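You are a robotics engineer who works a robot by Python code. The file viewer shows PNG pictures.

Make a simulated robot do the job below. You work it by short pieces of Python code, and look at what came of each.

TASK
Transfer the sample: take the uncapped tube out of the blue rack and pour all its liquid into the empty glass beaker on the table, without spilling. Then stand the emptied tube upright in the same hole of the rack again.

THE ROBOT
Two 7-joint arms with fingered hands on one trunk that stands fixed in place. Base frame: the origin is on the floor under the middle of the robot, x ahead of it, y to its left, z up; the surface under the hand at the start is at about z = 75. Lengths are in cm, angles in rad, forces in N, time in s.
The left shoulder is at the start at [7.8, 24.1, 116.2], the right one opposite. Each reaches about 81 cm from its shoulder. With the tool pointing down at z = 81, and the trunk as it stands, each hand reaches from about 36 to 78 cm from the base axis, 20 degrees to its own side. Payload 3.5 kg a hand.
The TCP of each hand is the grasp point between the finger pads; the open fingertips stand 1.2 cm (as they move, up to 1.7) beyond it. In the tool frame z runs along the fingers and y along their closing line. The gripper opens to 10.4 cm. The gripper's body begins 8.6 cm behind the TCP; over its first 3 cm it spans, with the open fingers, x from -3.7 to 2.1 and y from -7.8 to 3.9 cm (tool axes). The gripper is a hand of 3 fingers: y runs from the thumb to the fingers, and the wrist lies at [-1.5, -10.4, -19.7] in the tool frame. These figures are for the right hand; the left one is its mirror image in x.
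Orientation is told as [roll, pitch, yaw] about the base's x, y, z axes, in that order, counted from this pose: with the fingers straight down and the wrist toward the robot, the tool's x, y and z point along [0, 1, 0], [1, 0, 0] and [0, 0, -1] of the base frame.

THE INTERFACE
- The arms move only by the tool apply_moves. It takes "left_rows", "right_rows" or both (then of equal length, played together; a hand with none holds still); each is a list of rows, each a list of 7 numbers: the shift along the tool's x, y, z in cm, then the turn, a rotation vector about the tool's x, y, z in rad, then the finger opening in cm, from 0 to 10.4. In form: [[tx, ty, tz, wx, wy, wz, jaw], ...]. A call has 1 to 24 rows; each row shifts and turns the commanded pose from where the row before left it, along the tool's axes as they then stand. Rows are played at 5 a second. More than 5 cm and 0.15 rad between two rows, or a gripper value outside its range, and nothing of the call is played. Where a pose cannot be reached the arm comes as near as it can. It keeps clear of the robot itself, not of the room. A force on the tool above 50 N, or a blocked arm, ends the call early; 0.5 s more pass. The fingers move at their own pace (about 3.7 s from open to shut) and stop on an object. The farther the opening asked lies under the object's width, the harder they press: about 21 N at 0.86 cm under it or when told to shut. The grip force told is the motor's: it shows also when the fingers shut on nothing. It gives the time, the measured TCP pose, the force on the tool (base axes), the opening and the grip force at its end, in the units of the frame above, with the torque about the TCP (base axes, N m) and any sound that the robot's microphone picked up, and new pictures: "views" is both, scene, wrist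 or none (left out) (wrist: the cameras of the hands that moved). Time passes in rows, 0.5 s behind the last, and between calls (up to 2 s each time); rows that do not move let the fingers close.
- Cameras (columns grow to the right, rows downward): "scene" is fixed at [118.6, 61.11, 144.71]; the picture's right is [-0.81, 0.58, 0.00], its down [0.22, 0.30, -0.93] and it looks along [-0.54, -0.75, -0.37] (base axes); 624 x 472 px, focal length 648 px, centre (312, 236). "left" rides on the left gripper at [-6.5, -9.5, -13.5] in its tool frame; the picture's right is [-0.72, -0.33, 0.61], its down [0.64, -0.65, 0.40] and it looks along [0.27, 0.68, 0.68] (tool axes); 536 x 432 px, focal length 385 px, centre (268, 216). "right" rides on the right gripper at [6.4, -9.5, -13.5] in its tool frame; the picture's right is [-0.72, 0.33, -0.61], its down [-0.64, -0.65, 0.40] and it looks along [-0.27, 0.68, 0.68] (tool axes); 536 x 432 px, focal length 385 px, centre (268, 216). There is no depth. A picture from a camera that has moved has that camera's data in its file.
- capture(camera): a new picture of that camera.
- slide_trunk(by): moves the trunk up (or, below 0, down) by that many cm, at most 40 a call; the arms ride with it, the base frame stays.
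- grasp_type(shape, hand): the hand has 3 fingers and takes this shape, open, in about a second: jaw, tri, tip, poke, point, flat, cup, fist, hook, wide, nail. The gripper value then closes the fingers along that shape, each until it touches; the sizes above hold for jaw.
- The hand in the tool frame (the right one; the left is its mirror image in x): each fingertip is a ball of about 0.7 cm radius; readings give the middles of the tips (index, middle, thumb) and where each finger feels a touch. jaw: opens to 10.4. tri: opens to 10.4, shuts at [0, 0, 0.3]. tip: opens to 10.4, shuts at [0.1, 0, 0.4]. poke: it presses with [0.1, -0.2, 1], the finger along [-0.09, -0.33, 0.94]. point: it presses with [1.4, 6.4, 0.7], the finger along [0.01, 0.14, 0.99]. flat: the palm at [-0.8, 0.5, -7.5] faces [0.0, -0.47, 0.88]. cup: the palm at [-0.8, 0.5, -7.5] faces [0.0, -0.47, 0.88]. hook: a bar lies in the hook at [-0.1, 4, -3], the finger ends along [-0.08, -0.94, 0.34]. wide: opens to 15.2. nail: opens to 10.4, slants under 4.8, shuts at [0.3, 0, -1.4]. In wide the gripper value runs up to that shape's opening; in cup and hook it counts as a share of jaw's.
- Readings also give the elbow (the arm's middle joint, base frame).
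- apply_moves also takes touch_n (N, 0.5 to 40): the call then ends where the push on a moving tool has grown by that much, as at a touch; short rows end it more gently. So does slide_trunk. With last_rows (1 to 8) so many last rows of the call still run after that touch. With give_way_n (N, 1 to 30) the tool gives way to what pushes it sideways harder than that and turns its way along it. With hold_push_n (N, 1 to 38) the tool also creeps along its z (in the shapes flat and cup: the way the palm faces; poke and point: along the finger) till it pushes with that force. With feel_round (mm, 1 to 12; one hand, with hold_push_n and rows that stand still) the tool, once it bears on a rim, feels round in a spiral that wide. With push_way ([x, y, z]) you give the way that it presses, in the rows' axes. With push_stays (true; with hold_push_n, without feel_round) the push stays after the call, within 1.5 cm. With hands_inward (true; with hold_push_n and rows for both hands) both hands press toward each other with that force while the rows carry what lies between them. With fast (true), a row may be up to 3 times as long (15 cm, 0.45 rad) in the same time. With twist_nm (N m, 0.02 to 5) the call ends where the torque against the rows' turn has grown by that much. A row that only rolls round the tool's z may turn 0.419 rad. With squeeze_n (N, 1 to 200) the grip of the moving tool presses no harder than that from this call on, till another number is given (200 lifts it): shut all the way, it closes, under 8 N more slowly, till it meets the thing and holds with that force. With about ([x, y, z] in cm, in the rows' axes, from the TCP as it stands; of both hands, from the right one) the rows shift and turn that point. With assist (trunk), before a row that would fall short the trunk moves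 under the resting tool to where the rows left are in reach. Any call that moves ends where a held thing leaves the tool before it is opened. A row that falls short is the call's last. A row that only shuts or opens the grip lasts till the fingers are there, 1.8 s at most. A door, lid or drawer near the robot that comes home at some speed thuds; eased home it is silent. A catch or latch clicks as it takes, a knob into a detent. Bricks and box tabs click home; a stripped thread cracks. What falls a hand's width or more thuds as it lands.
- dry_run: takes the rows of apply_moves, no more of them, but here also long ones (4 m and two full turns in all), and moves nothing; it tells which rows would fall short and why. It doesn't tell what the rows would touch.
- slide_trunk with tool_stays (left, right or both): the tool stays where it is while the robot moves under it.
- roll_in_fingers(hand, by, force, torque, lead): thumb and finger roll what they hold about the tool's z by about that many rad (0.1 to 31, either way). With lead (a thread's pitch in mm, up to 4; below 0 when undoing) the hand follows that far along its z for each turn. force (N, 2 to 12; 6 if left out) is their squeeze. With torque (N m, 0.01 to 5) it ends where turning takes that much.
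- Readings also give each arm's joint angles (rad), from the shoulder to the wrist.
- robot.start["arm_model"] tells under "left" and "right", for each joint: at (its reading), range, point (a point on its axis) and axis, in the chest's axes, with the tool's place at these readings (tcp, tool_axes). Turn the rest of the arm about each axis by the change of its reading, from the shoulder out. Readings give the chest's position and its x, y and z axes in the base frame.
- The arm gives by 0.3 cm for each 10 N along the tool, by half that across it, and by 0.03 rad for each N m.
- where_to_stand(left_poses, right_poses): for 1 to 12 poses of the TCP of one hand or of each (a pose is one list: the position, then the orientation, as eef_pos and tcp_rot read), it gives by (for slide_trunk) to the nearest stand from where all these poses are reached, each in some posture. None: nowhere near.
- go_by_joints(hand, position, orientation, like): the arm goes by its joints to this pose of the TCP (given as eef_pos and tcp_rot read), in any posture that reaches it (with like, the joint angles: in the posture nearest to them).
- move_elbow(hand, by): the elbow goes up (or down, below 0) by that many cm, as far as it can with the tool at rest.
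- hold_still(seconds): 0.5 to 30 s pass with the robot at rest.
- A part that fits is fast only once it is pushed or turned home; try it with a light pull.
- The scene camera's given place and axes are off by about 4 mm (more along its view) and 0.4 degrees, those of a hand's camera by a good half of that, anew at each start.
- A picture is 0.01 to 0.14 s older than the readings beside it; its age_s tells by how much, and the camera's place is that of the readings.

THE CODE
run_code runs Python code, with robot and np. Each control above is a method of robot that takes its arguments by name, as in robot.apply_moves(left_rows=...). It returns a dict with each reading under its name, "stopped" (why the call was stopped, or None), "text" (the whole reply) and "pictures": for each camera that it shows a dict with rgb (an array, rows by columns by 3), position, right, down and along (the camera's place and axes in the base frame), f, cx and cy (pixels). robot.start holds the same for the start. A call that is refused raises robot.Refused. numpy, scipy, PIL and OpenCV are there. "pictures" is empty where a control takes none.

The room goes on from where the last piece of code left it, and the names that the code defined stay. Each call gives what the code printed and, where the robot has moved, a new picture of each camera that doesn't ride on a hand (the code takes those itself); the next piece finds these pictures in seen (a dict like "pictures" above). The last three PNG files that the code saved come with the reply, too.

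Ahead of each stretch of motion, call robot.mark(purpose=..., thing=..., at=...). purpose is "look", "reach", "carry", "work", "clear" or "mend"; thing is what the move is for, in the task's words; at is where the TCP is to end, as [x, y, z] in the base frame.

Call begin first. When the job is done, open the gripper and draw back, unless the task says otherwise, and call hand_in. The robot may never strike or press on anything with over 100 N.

Request:
begin()

```text
The code runs in /workdir/runs/start0.
clock: 0.0
left_eef_pos: [53.85, -0.61, 124.75]
left_tcp_rot: [-0.001, 0.002, 0.004]
left_contact_force: [0.6, -0.2, -0.6]
left_ft_torque: [-0.04, 0.01, -0.03]
left_width: 10.33
left_grasp_force: 0.1
left_shape: jaw
left_fingertips: [[-0.51, 5.84, 0.28], [1.08, 5.89, 0.39], [0.02, -5.92, 0.24]]
left_joint angles: [2.012, -0.031, -0.899, 1.208, 0.925, -2.011, 0.962]
left_elbow: [36.4, 21.06, 126.21]
right_eef_pos: [36.12, -44.89, 108.19]
right_tcp_rot: [0.001, -0.001, 0.001]
right_contact_force: [-0.5, -0.4, 0.1]
right_ft_torque: [0.0, 0.0, 0.01]
right_width: 10.36
right_grasp_force: 0.1
right_shape: jaw
right_fingertips: [[0.67, 5.76, 0.34], [-1.09, 5.83, 0.34], [0.04, -5.91, 0.28]]
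right_joint angles: [-0.141, 1.229, 1.038, 2.227, 1.452, -1.738, 0.356]
right_elbow: [6.89, -53.55, 108.39]
trunk travel left (down, up): [-25.9, 49.5]
chest position: [5.81, -0.01, 116.45]
chest axes: [[0.9867, 0.0002, -0.1628], [-0.0002, 1.0, 0.0], [0.1628, 0.0, 0.9867]]
at 0 s; pictures: scene
```

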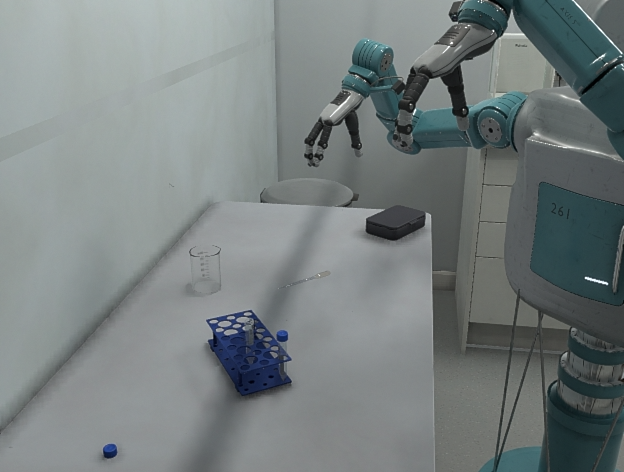

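```python
from PIL import Image
import json
print(robot.start.keys())
print(robot.start['arm_model'])
P={}
for c in ['scene','left','right']:
    r=robot.capture(camera=c)
    P[c]=r['pictures'][c]
    print({k:v for k,v in P[c].items() if k!='rgb'})
def save(p,name,box=None,s=1):
    im=Image.fromarray(np.asarray(p['rgb']).astype(np.uint8))
    if box: im=im.crop(box)
    im=im.resize((int(im.width*s),int(im.height*s)),Image.BICUBIC)
    im.save(name)
save(P['scene'],'s.png',(170,230,350,410),5)
save(P['left'],'l.png',None,2)
save(P['right'],'r.png',None,2)
```

```text
dict_keys(['stopped', 'text', 'clock', 'left_eef_pos', 'left_tcp_rot', 'left_contact_force', 'left_ft_torque', 'left_width', 'left_grasp_force', 'left_shape', 'left_fingertips', 'left_joint angles', 'left_elbow', 'right_eef_pos', 'right_tcp_rot', 'right_contact_force', 'right_ft_torque', 'right_width', 'right_grasp_force', 'right_shape', 'right_fingertips', 'right_joint angles', 'right_elbow', 'trunk travel left (down, up)', 'chest position', 'chest axes', 'pictures', 'arm_model'])
{'left': {'at': [2.01324, -0.03107, -0.89815, 1.20812, 0.92502, -2.0101, 0.96115], 'range': [[-1.15192, 2.96706], [-0.40143, 2.56563], [-2.56563, 2.56563], [0.03491, 2.51327], [-2.86234, 2.86234], [-2.00713, 2.00713], [-3.00197, 3.00197]], 'point': [[2.0, 17.35, 0.0], [2.0, 24.05, 0.0], [10.17, 23.77, 3.87], [28.41, 20.87, 14.49], [31.59, 14.97, 21.03], [32.54, 0.92, 33.69], [36.52, 0.93, 29.89]], 'axis': [[0.0, -1.0, 0.0], [-0.4281, 0.0, 0.9037], [-0.9033, 0.0311, -0.4279], [0.3173, -0.6227, -0.7152], [-0.0505, 0.742, -0.6685], [-0.5653, -0.573, -0.5933], [-0.7237, -0.0006, 0.6901]], 'slides': [False, False, False, False, False, False, False], 'tcp': [46.06, -0.57, 15.93], 'tool_axes': [[-0.0008, 1.0, 0.0001], [0.9867, 0.0008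, 0.1626], [0.1626, 0.0002, -0.9867]]}, 'right': {'at': [-0.1412, 1.22924, 1.03934, 2.22634, 1.45142, -1.73765, 0.35692], 'range': [[-1.15192, 2.96706], [-0.40143, 2.56563], [-2.56563, 2.56563], [0.03491, 2.51327], [-2.86234, 2.86234], [-2.00713, 2.00713], [-3.00197, 3.00197]], 'point': [[2.0, -17.35, 0.0], [2.0, -24.05, 0.0], [1.57, -32.58, -3.0], [2.35, -53.3, -7.9], [7.93, -52.87, -0.39], [17.72, -46.33, 14.43], [21.7, -46.33, 10.63]], 'axis': [[0.0, -1.0, 0.0], [-0.99, 0.0, 0.1408], [-0.0472, -0.9422, -0.3317], [-0.7862, -0.1698, 0.5941], [0.5172, 0.3455, 0.7831], [0.2422, -0.9366, 0.2532], [0.7236, 0.0005, -0.6902]], 'slides': [False, False, False, False, False, False, False], 'tcp': [31.23, -44.82, -3.34], 'tool_axes': [[-0.0011, 1.0, -0.0005], [0.9867, 0.0012, 0.1625], [0.1625, -0.0003, -0.9867]]}}
{'position': array([118.6 ,  61.11, 144.71]), 'right': array([-0.8116,  0.5841,  0.    ]), 'down': array([ 0.2189,  0.3042, -0.9271]), 'along': array([-0.5416, -0.7525, -0.3748]), 'f': 648.4, 'cx': 312.0, 'cy': 236.0, 'age_s': 0.028}
{'position': array([ 44.56,  -7.07, 138.14]), 'right': array([-0.326 , -0.7199, -0.6127]), 'down': array([-0.6532,  0.6401, -0.4046]), 'along': array([ 0.6834,  0.2683, -0.6789]), 'f': 385.2, 'cx': 268.0, 'cy': 216.0, 'age_s': 0.047}
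{'position': array([ 26.62, -38.33, 121.61]), 'right': array([ 0.3265, -0.7187,  0.6139]), 'down': array([-0.652 , -0.6415, -0.4041]), 'along': array([ 0.6843, -0.2683, -0.6781]), 'f': 385.2, 'cx': 268.0, 'cy': 216.0, 'age_s': 0.019}
at 0 s; pictures: s.png, l.png, r.png
```

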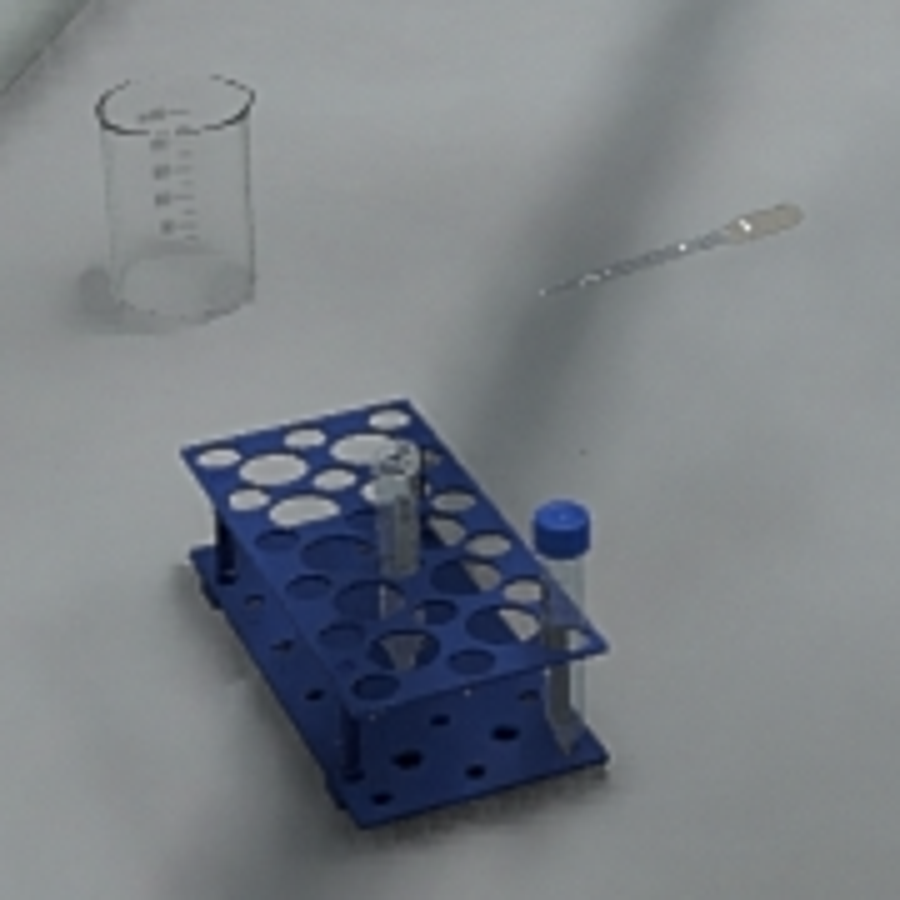

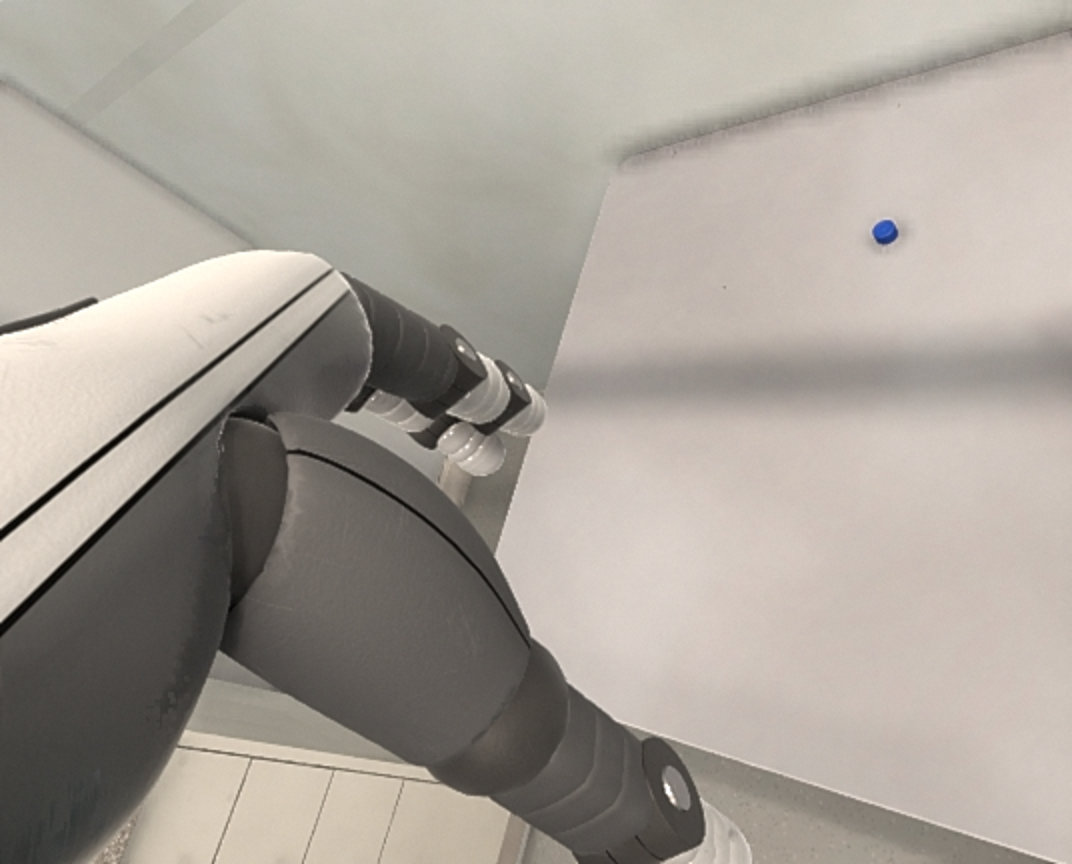

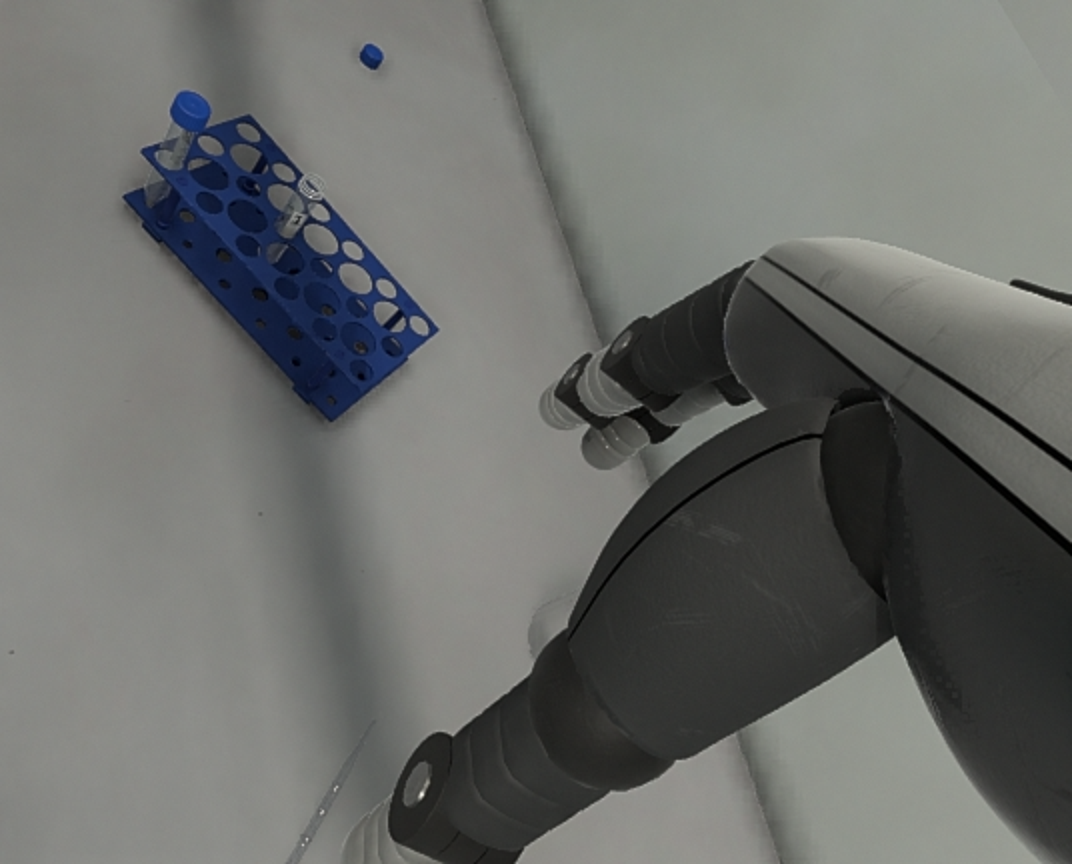

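```python
def cap(c,n=6):
    ps=[robot.capture(camera=c)['pictures'][c] for i in range(n)]
    p=dict(ps[-1]); p['rgb']=np.mean([np.asarray(q['rgb'],float) for q in ps],0)
    return p
def ray(p,u,v):
    d=np.array(p['along'])+np.array(p['right'])*(u-p['cx'])/p['f']+np.array(p['down'])*(v-p['cy'])/p['f']
    return np.array(p['position'],float),d/np.linalg.norm(d)
def onz(p,u,v,z):
    o,d=ray(p,u,v); return o+d*(z-o[2])/d[2]
def tri(*obs):
    A=np.zeros((3,3));b=np.zeros(3);L=[]
    for p,u,v in obs:
        o,d=ray(p,u,v);M=np.eye(3)-np.outer(d,d);A+=M;b+=M@o;L.append((o,M))
    x=np.linalg.solve(A,b)
    return x.round(2),[round(np.linalg.norm(M@(x-o)),2) for o,M in L]
def proj(p,X):
    d=np.array(X,float)-p['position'];z=d@p['along']
    return np.stack([p['cx']+p['f']*(d@p['right'])/z,p['cy']+p['f']*(d@p['down'])/z],-1)
from PIL import ImageDraw
def zoom(p,name,box,s,gamma=1.0,pts=None,grid=10,gain=1.0):
    a=np.clip(np.asarray(p['rgb'],float)*gain/255,0,1)**gamma*255
    im=Image.fromarray(a.astype(np.uint8)).crop(box)
    im=im.resize((int(im.width*s),int(im.height*s)),Image.BICUBIC)
    d=ImageDraw.Draw(im)
    if grid:
        for u in range((box[0]//grid+1)*grid,box[2],grid):
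            d.line([((u-box[0])*s,0),((u-box[0])*s,8)],fill='yellow');d.text(((u-box[0])*s+2,8),str(u),fill='yellow')
        for v in range((box[1]//grid+1)*grid,box[3],grid):
            d.line([(0,(v-box[1])*s),(8,(v-box[1])*s)],fill='yellow');d.text((10,(v-box[1])*s-4),str(v),fill='yellow')
    if pts is not None:
        for u,v in pts:
            x,y=(u-box[0])*s,(v-box[1])*s
            d.ellipse([x-1.5,y-1.5,x+1.5,y+1.5],fill='red')
    im.save(name)
S0=cap('scene',10);R0=cap('right',10);L0=cap('left')
zoom(S0,'s.png',(200,300,300,400),10,0.7)
zoom(R0,'r.png',(50,30,230,220),6,0.7)
zoom(S0,'b.png',(175,235,240,305),14,1)
```

```text
at 0 s; pictures: s.png, r.png, b.png
```

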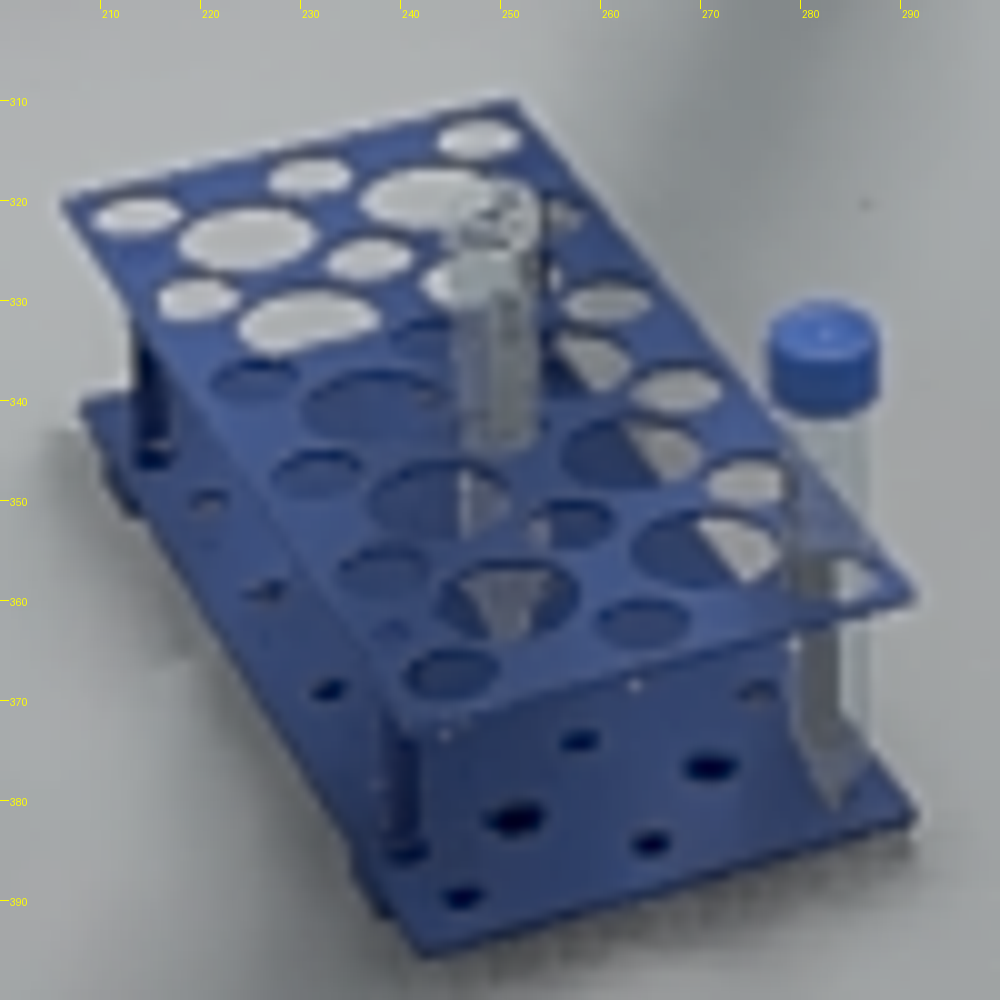

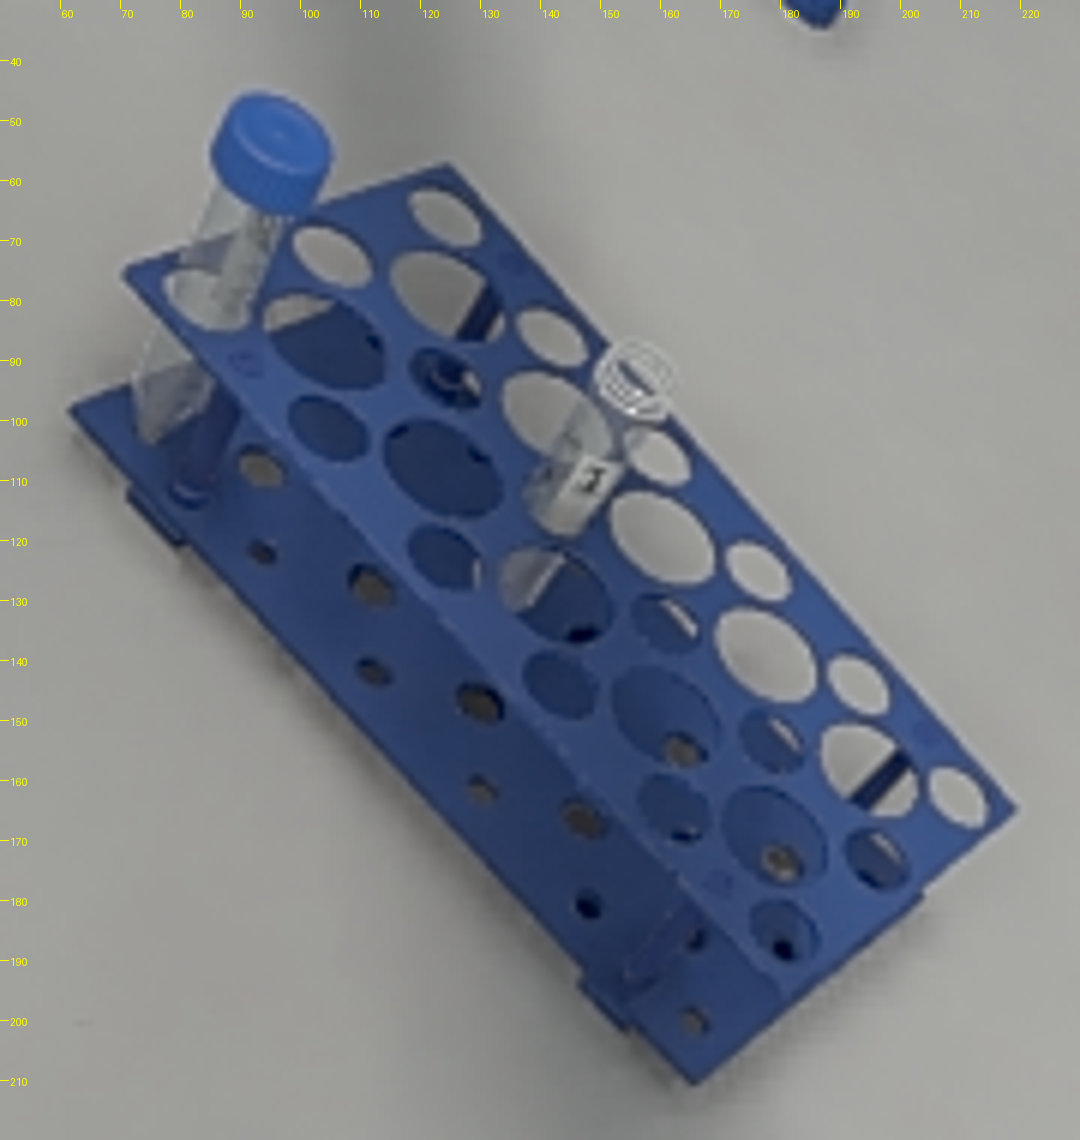

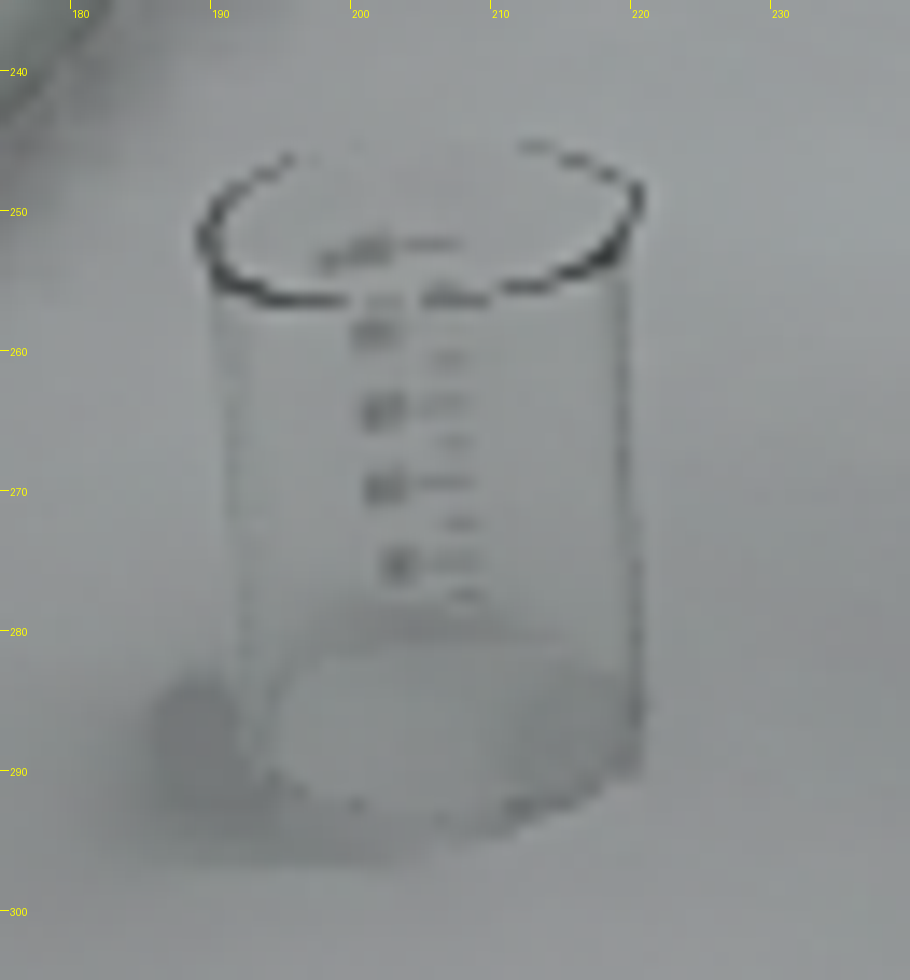

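```python
pts={'A':((291.8,359.3),(70.2,75.0)),'B':((241,372),(124.6,57)),'C':((206,320),(219.5,164.5)),'D':((251.4,309.8),(180.5,196)),
'cap':((282.5,333.2),(96.3,52.3)),'top':((249.3,321),(156.2,92.5)),'Ab':((291.8,381.3),(61,98)),
'h00':((245.2,367.2),(124.3,66)),'h10':((264.5,362.2),(105.4,72.7)),'h05':((213.8,321.5),(209.7,162.8)),'h15':((231,317.5),(196.2,173)),'h25':((247.8,313.7),(180.8,185)),
'h11':((257,352.3),(124.2,92.8)),'h14':((237,325.8),(178.7,153.3)),'h04':((219.8,329.8),(193,144))}
X={}
for k,(a,b) in pts.items():
    X[k],e=tri((S0,*a),(R0,*b));print(k,X[k],e)
print(tri((S0,110,448),(R0,186,27),(L0,442.5,115)))
for z in (75,): print(onz(S0,206.7,286.7,z))
for z in (82,83,84,85,86):print(onz(S0,205,250.7,z),np.linalg.norm(onz(S0,189.4,252,z)-onz(S0,220.7,249.3,z)))
zoom(R0,'r.png',(240,270,340,370),8,1)
zoom(S0,'s.png',(0,0,624,472),2,1,grid=50)
```

```text
A [ 63.31 -21.99  80.5 ] [np.float64(0.04), np.float64(0.04)]
B [ 72.76 -23.69  80.57] [np.float64(0.0), np.float64(0.0)]
C [ 69.3  -43.69  80.59] [np.float64(0.03), np.float64(0.03)]
D [ 59.76 -42.01  80.6 ] [np.float64(0.01), np.float64(0.01)]
cap [ 64.3  -23.32  85.58] [np.float64(0.01), np.float64(0.01)]
top [ 66.56 -31.03  85.26] [np.float64(0.01), np.float64(0.01)]
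Ab [ 63.33 -22.03  75.79] [np.float64(0.02), np.float64(0.02)]
h00 [ 71.37 -24.64  80.51] [np.float64(0.0), np.float64(0.0)]
h10 [ 67.79 -24.02  80.52] [np.float64(0.03), np.float64(0.03)]
h05 [ 68.25 -42.39  80.51] [np.float64(0.03), np.float64(0.03)]
h15 [ 64.75 -41.72  80.6 ] [np.float64(0.07), np.float64(0.07)]
h25 [ 61.21 -41.11  80.59] [np.float64(0.07), np.float64(0.07)]
h11 [ 67.24 -27.5   80.59] [np.float64(0.03), np.float64(0.03)]
h14 [ 65.41 -38.14  80.58] [np.float64(0.07), np.float64(0.07)]
h04 [ 68.84 -38.79  80.52] [np.float64(0.04), np.float64(0.04)]
(array([ 96.47, -23.54,  75.93]), [np.float64(0.12), np.float64(0.13), np.float64(0.16)])
[ 57.4012531  -67.24271212  75.        ]
[ 54.79883799 -72.28790112  82.        ] 7.579696905437867
[ 55.81623811 -70.16068216  83.        ] 7.458827874893491
[ 56.83363824 -68.0334632   84.        ] 7.337958844349102
[ 57.85103837 -65.90624423  85.        ] 7.217089813804727
[ 58.8684385  -63.77902527  86.        ] 7.096220783260356
at 0 s; pictures: r.png, s.png
```

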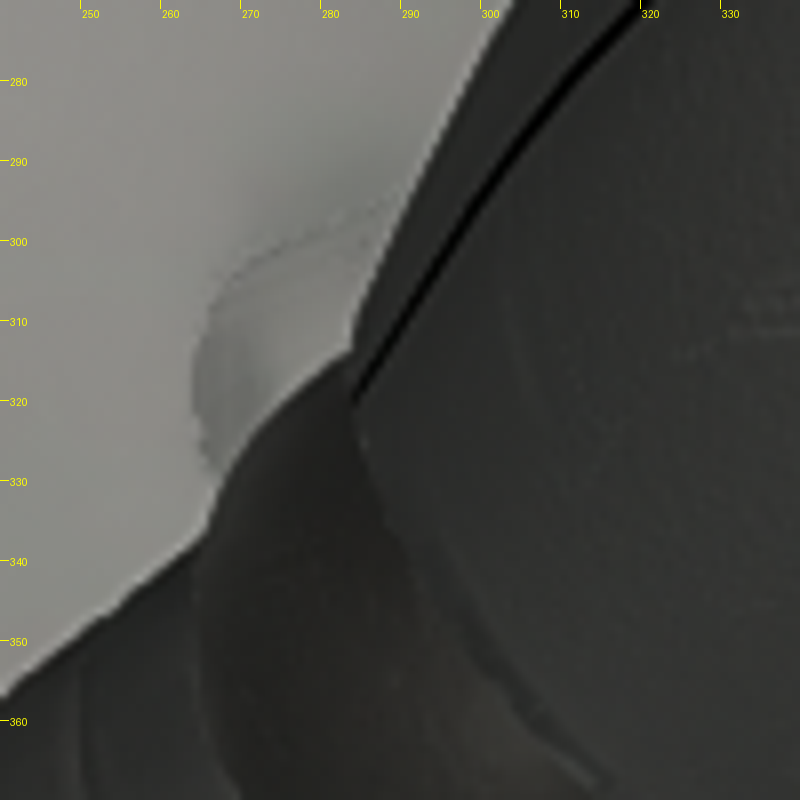

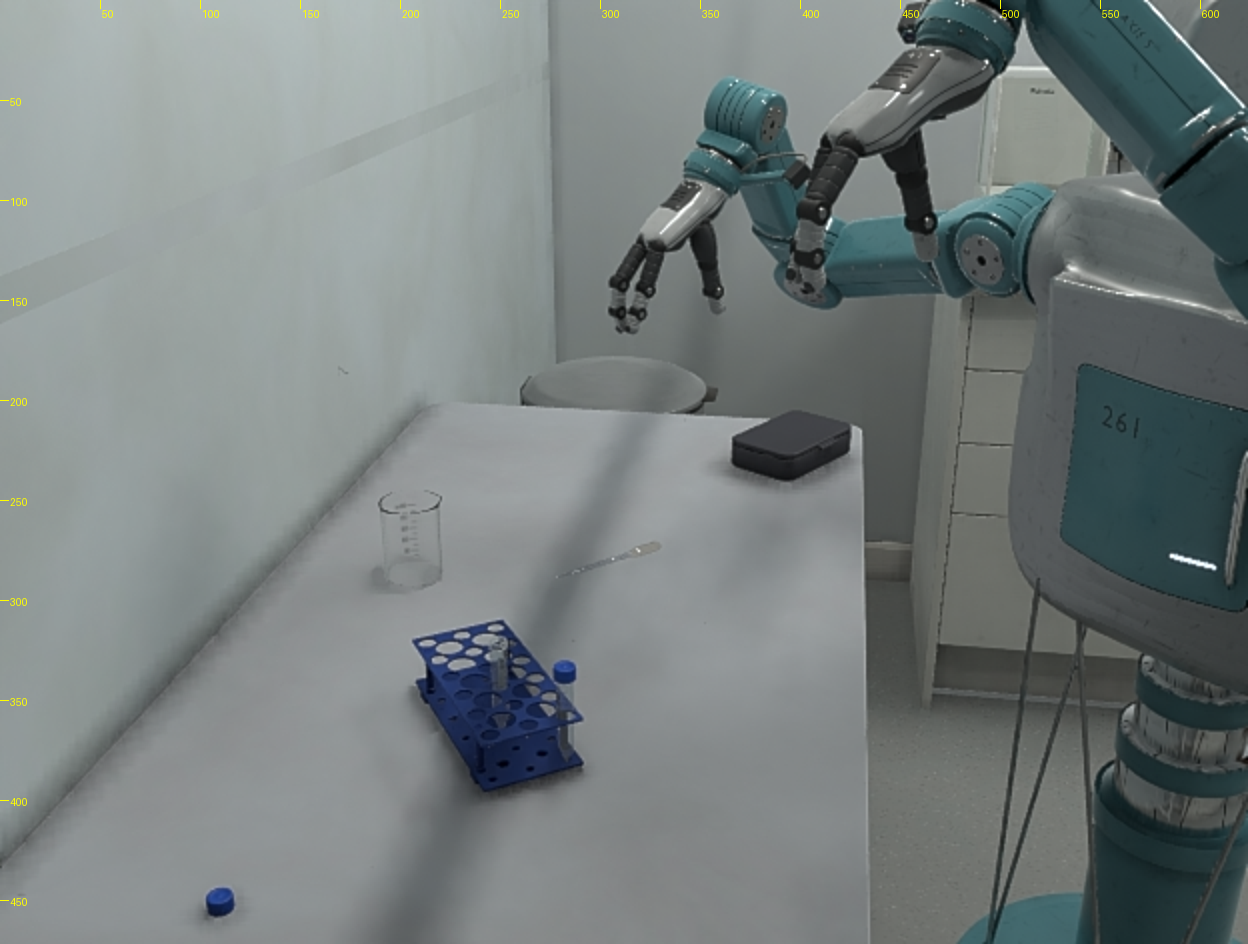

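```python
from scipy.spatial.transform import Rotation as Rot, Slerp
np.set_printoptions(precision=2,suppress=True)
B0=np.array([[0,1,0],[1,0,0],[0,0,-1.]]).T
def R_of(rpy): return Rot.from_euler('xyz',rpy).as_matrix()@B0
def rpy_of(R): return Rot.from_matrix(R@B0.T).as_euler('xyz')
def side(th,ph):
    th,ph=np.radians([th,ph])
    z=np.array([np.cos(th)*np.cos(ph),np.sin(th)*np.cos(ph),-np.sin(ph)]);y=np.array([np.sin(th),-np.cos(th),0]);x=np.cross(y,z)
    return np.stack([x,y,z],1)
def rows_of(p0,Ra,poses):
    rows=[];p=np.array(p0,float);R=Ra
    for q,Q,j in poses:
        rows.append([float(v) for v in list(R.T@(q-p))+list(Rot.from_matrix(R.T@Q).as_rotvec())+[j]]);p=q;R=Q
    return rows
print('wall',onz(S0,0,432,75),onz(S0,213,203,75),'front',onz(S0,431,215,75),onz(S0,434,470,75))
print('box',onz(S0,395,238,75),'pip',onz(S0,278,289,75.2),onz(S0,330,273,75.5))
st=robot.start
p0=np.array(st['right_eef_pos']);Ra=R_of(st['right_tcp_rot'])
G=np.array([66.6,-31.04,82.9])
for th in (10,25,40):
    Rg=side(th,15)
    poses=[(G-7*Rg[:,2]+[0,0,1],Rg,5),(G,Rg,5),(G+[0,0,10],Rg,5)]
    Rb=side(th-30,15)
    poses.append((np.array([56,-69,92.]),Rb,5))
    a=Rb@np.array([0,.602,.7986]);a[2]=0;a/=np.linalg.norm(a)
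    for t in (45,90,110,135):
        poses.append((np.array([56,-69,88.]),Rot.from_rotvec(-a*np.radians(t)).as_matrix()@Rb,5))
    r=robot.dry_run(right_rows=rows_of(p0,Ra,poses));print(th,r['text'],r.keys())
zoom(R0,'r.png',(120,78,175,140),16,0.7,grid=5)
zoom(S0,'s.png',(230,310,295,385),14,0.7,grid=5)
zoom(S0,'h.png',(290,70,390,180),9,0.7)
```

```text
wall [109.56 -39.1   75.  ] [  27.36 -121.28   75.  ] front [-22.46 -71.36  75.  ] [58.13  8.75 75.  ]
box [ -0.42 -63.82  75.  ] pip [ 44.37 -55.87  75.2 ] [ 29.34 -55.22  75.5 ]
10 every row is in reach
right fingertips at the last pose, as now bent (base frame): [[60.9, -70.5, 90.6], [60.0, -70.8, 92.0], [51.2, -67.8, 84.6]] dict_keys(['stopped', 'text', 'every row is in reach', 'right fingertips at the last pose, as now bent (base frame)', 'pictures'])
25 every row is in reach
right fingertips at the last pose, as now bent (base frame): [[61.2, -69.1, 90.6], [60.4, -69.7, 92.0], [51.1, -69.1, 84.6]] dict_keys(['stopped', 'text', 'every row is in reach', 'right fingertips at the last pose, as now bent (base frame)', 'pictures'])
40 every row is in reach
right fingertips at the last pose, as now bent (base frame): [[61.1, -67.8, 90.6], [60.4, -68.5, 92.0], [51.3, -70.3, 84.6]] dict_keys(['stopped', 'text', 'every row is in reach', 'right fingertips at the last pose, as now bent (base frame)', 'pictures'])
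at 0 s; pictures: scene, r.png, s.png, h.png
```

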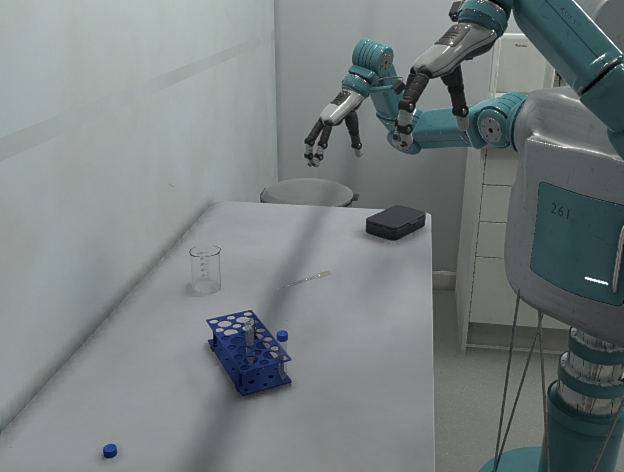

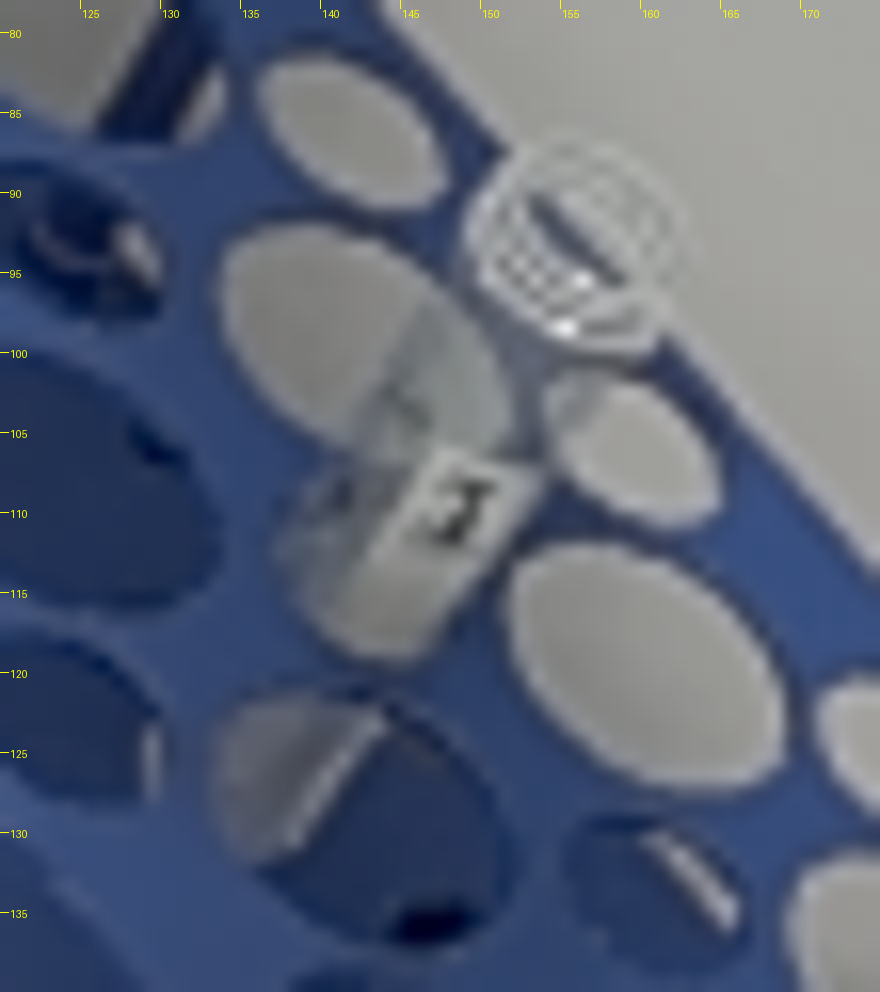

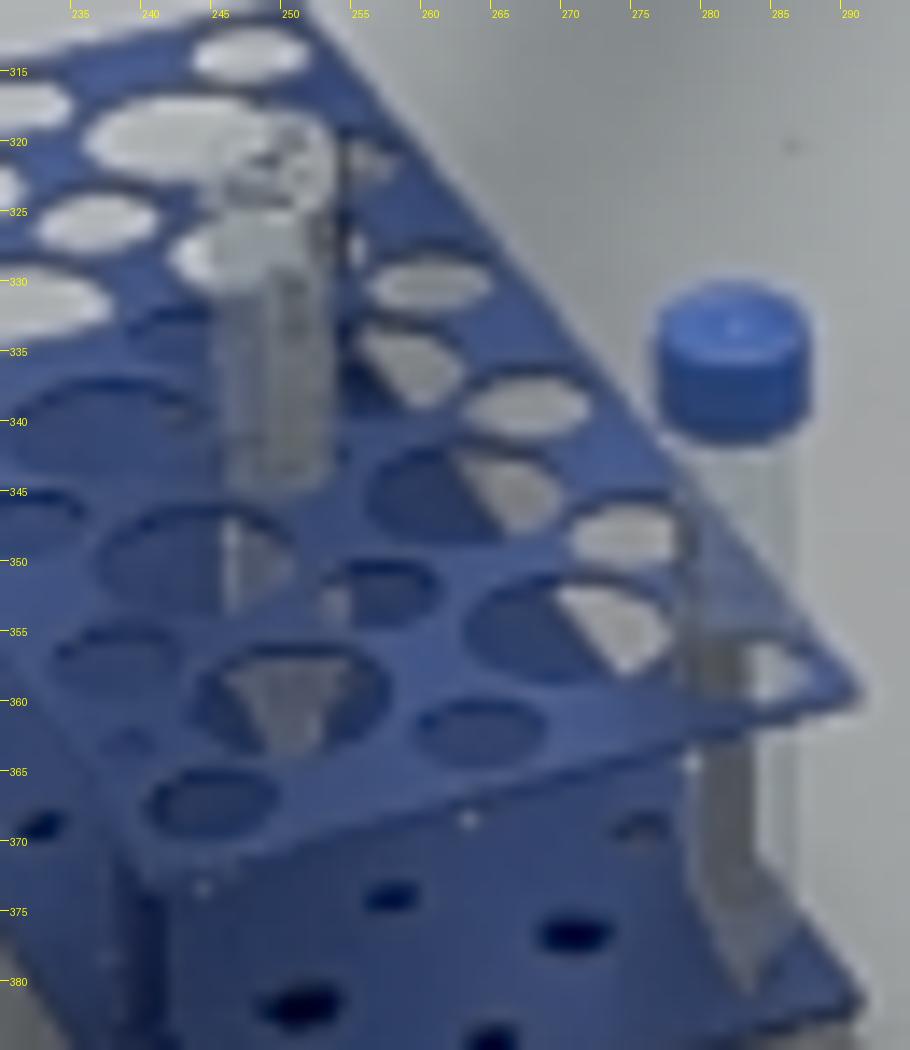

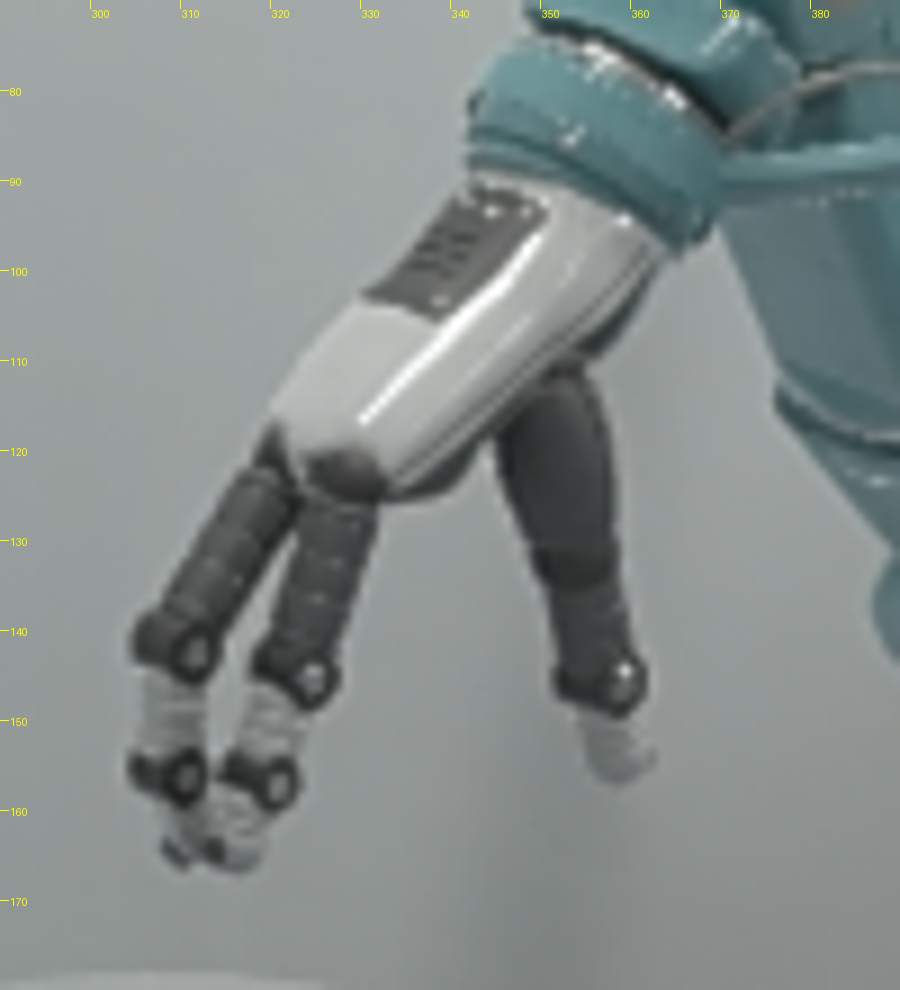

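```python
def circ(c,r,n=40,ax=None):
    a=np.linspace(0,2*np.pi,n,endpoint=False)
    if ax is None: e1,e2=np.array([1,0,0.]),np.array([0,1,0.])
    else:
        e1=np.cross(ax,[.3,.5,.1]);e1/=np.linalg.norm(e1);e2=np.cross(ax,e1)
    return np.array(c)+r*(np.outer(np.cos(a),e1)+np.outer(np.sin(a),e2))
BK=np.array([57.3,-67.1])
m=np.vstack([circ([*BK,75],3.45),circ([*BK,84.45],3.6)])
zoom(R0,'r.png',(240,270,340,370),8,1,pts=proj(R0,m))
zoom(S0,'b.png',(175,235,240,305),12,1,pts=proj(S0,m))
def ss(t): return t*t*(3-2*t)
def bez(ps,t):
    ps=[np.array(p,float) for p in ps]
    while len(ps)>1: ps=[a*(1-t)+b*t for a,b in zip(ps[:-1],ps[1:])]
    return ps[0]
def slerp(Ra,Rb,t): return Ra@Rot.from_rotvec(t*Rot.from_matrix(Ra.T@Rb).as_rotvec()).as_matrix()
Rg=side(18,12)
G=np.array([66.6,-31.04,82.95])
PRE=G-5.5*Rg[:,2]+[0,0,0.3]
n=22
poses=[(bez([p0,p0+[6,3,-10],PRE-8*Rg[:,2]+[0,0,2],PRE],ss(i/n)),slerp(Ra,Rg,ss(min(1,i/(n-1)))),max(4.6,10.4-0.4*i)) for i in range(1,n+1)]
rows=rows_of(p0,Ra,poses)
print(np.linalg.norm(np.array(rows)[:,:3],axis=1).max(),np.linalg.norm(np.array(rows)[:,3:6],axis=1).max(),PRE)
print(robot.dry_run(right_rows=rows)['text'])
for q,Q,j in poses[::3]: print(q,q+Q@[-1.5,-10.4,-19.7])
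```

```text
2.7645480695238254 0.12713434640241583 [ 61.48 -32.7   84.39]
every row is in reach
right fingertips at the last pose, as now bent (base frame): [[63.6, -38.0, 84.8], [63.4, -38.2, 83.1], [59.8, -27.0, 84.2]]
[ 36.23 -44.84 108.01] [ 25.69 -46.44 127.63]
[ 37.82 -44.03 105.58] [ 25.66 -46.55 124.13]
[ 41.3  -42.2  101.08] [ 26.2  -45.71 117.14]
[ 46.37 -39.55  95.69] [ 28.04 -42.86 107.99]
[ 52.05 -36.7   90.67] [ 31.33 -38.19  98.86]
[ 57.02 -34.41  87.01] [ 35.26 -33.23  91.87]
[ 60.32 -33.1   85.  ] [ 38.45 -29.76  87.99]
[ 61.48 -32.7   84.39] [ 39.65 -28.86  87.02]
at 0 s; pictures: scene, r.png, b.png
```

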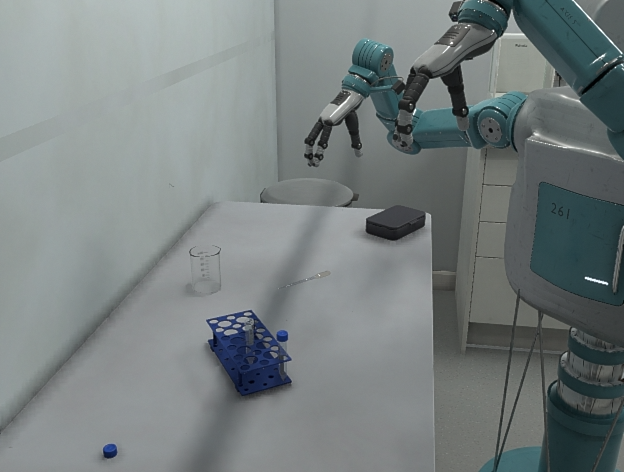

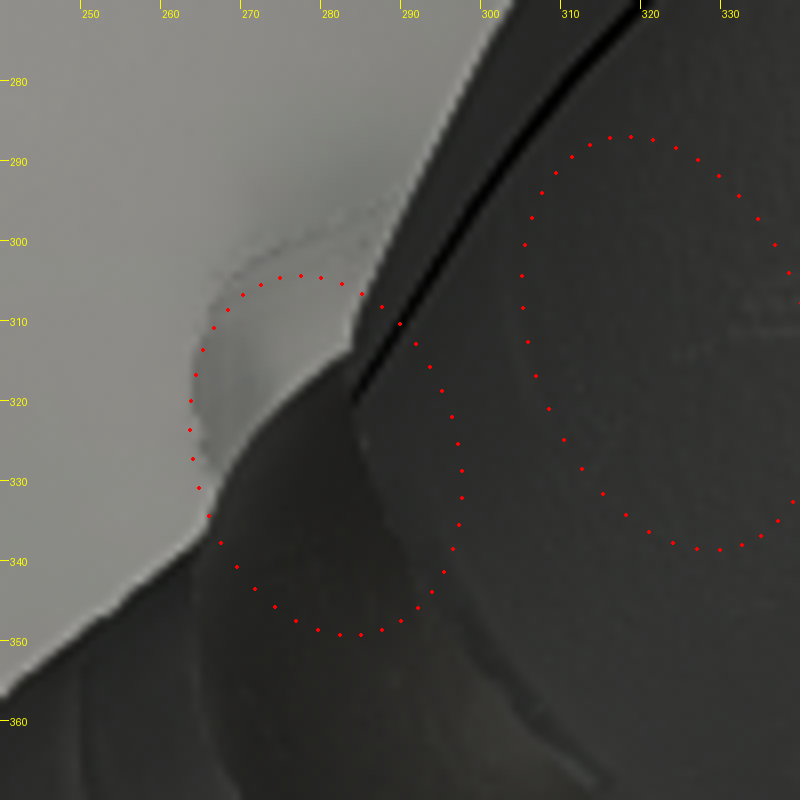

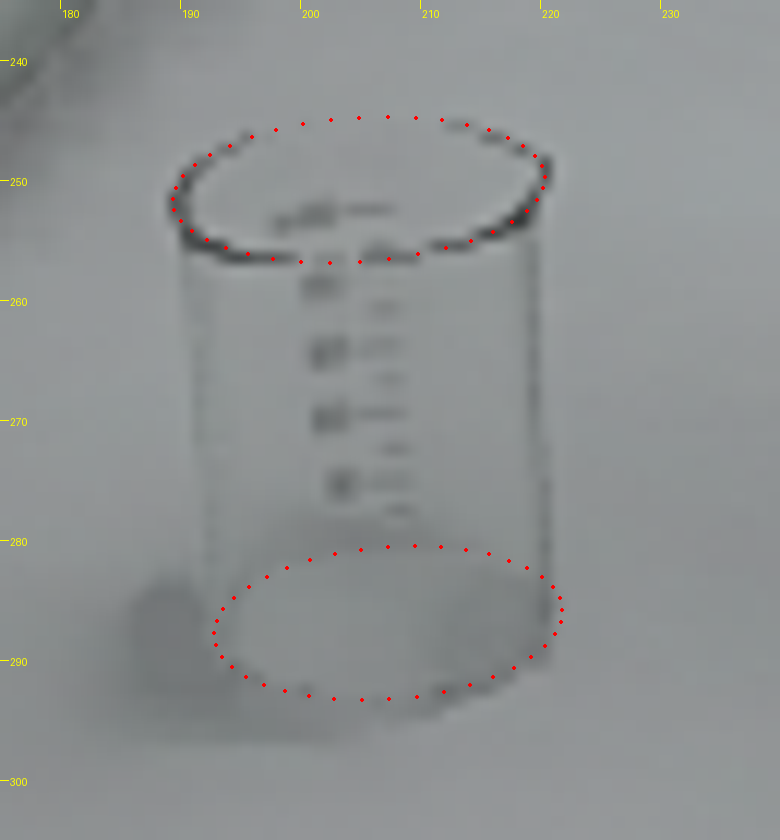

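```python
robot.mark(purpose='reach',thing='uncapped tube',at=[float(v) for v in G])
cmd={'p':p0,'R':Ra}
def go(poses,**kw):
    rows=rows_of(cmd['p'],cmd['R'],poses)
    r=robot.apply_moves(right_rows=rows,**kw)
    if r['stopped']: cmd['p'],cmd['R']=np.array(r['right_eef_pos']),R_of(r['right_tcp_rot'])
    else: cmd['p'],cmd['R']=poses[-1][0],poses[-1][1]
    print('\n'.join(l for l in r['text'].split('\n') if not l.startswith('left')))
    print('stopped',r['stopped'],'cmd',poses[-1][0],np.array2string(rpy_of(poses[-1][1]),precision=3))
    return r
r=go(poses)
R1=cap('right');S1=cap('scene');r1=r
H=np.array([66.63,-31.05,80.57]);T=np.array([66.56,-31.03,85.26])
zoom(R1,'r.png',(0,0,536,432),2.2,0.8,pts=proj(R1,np.vstack([circ(H,.92,16),circ(T,.8,16)])),grid=50)
zoom(S1,'s.png',(170,200,450,410),4,0.8,grid=50)
```

```text
clock: 5.8
right_eef_pos: [61.64, -32.57, 84.28]
right_tcp_rot: [1.359, -0.001, -1.253]
right_contact_force: [-0.1, 0.6, -0.2]
right_ft_torque: [0.0, 0.03, 0.01]
right_width: 4.61
right_grasp_force: 0.0
right_shape: jaw
right_fingertips: [[0.59, 3.0, 0.45], [-1.19, 2.96, 0.44], [-0.06, -3.17, 0.33]]
right_joint angles: [0.194, 0.178, -0.021, 1.66, -0.747, -0.468, 2.379]
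right_elbow: [11.82, -29.11, 86.51]
right joints allow a turn about the tool's z of: [3.84, -0.175]
trunk travel left (down, up): [-25.9, 49.5]
chest position: [5.8, -0.01, 116.47]
chest axes: [[0.9867, 0.0, -0.1626], [0.0, 1.0, 0.0], [0.1626, 0.0, 0.9867]]
stopped None cmd [ 61.48 -32.7   84.39] [ 1.361  0.    -1.257]
at 6 s; pictures: scene, r.png, s.png
```

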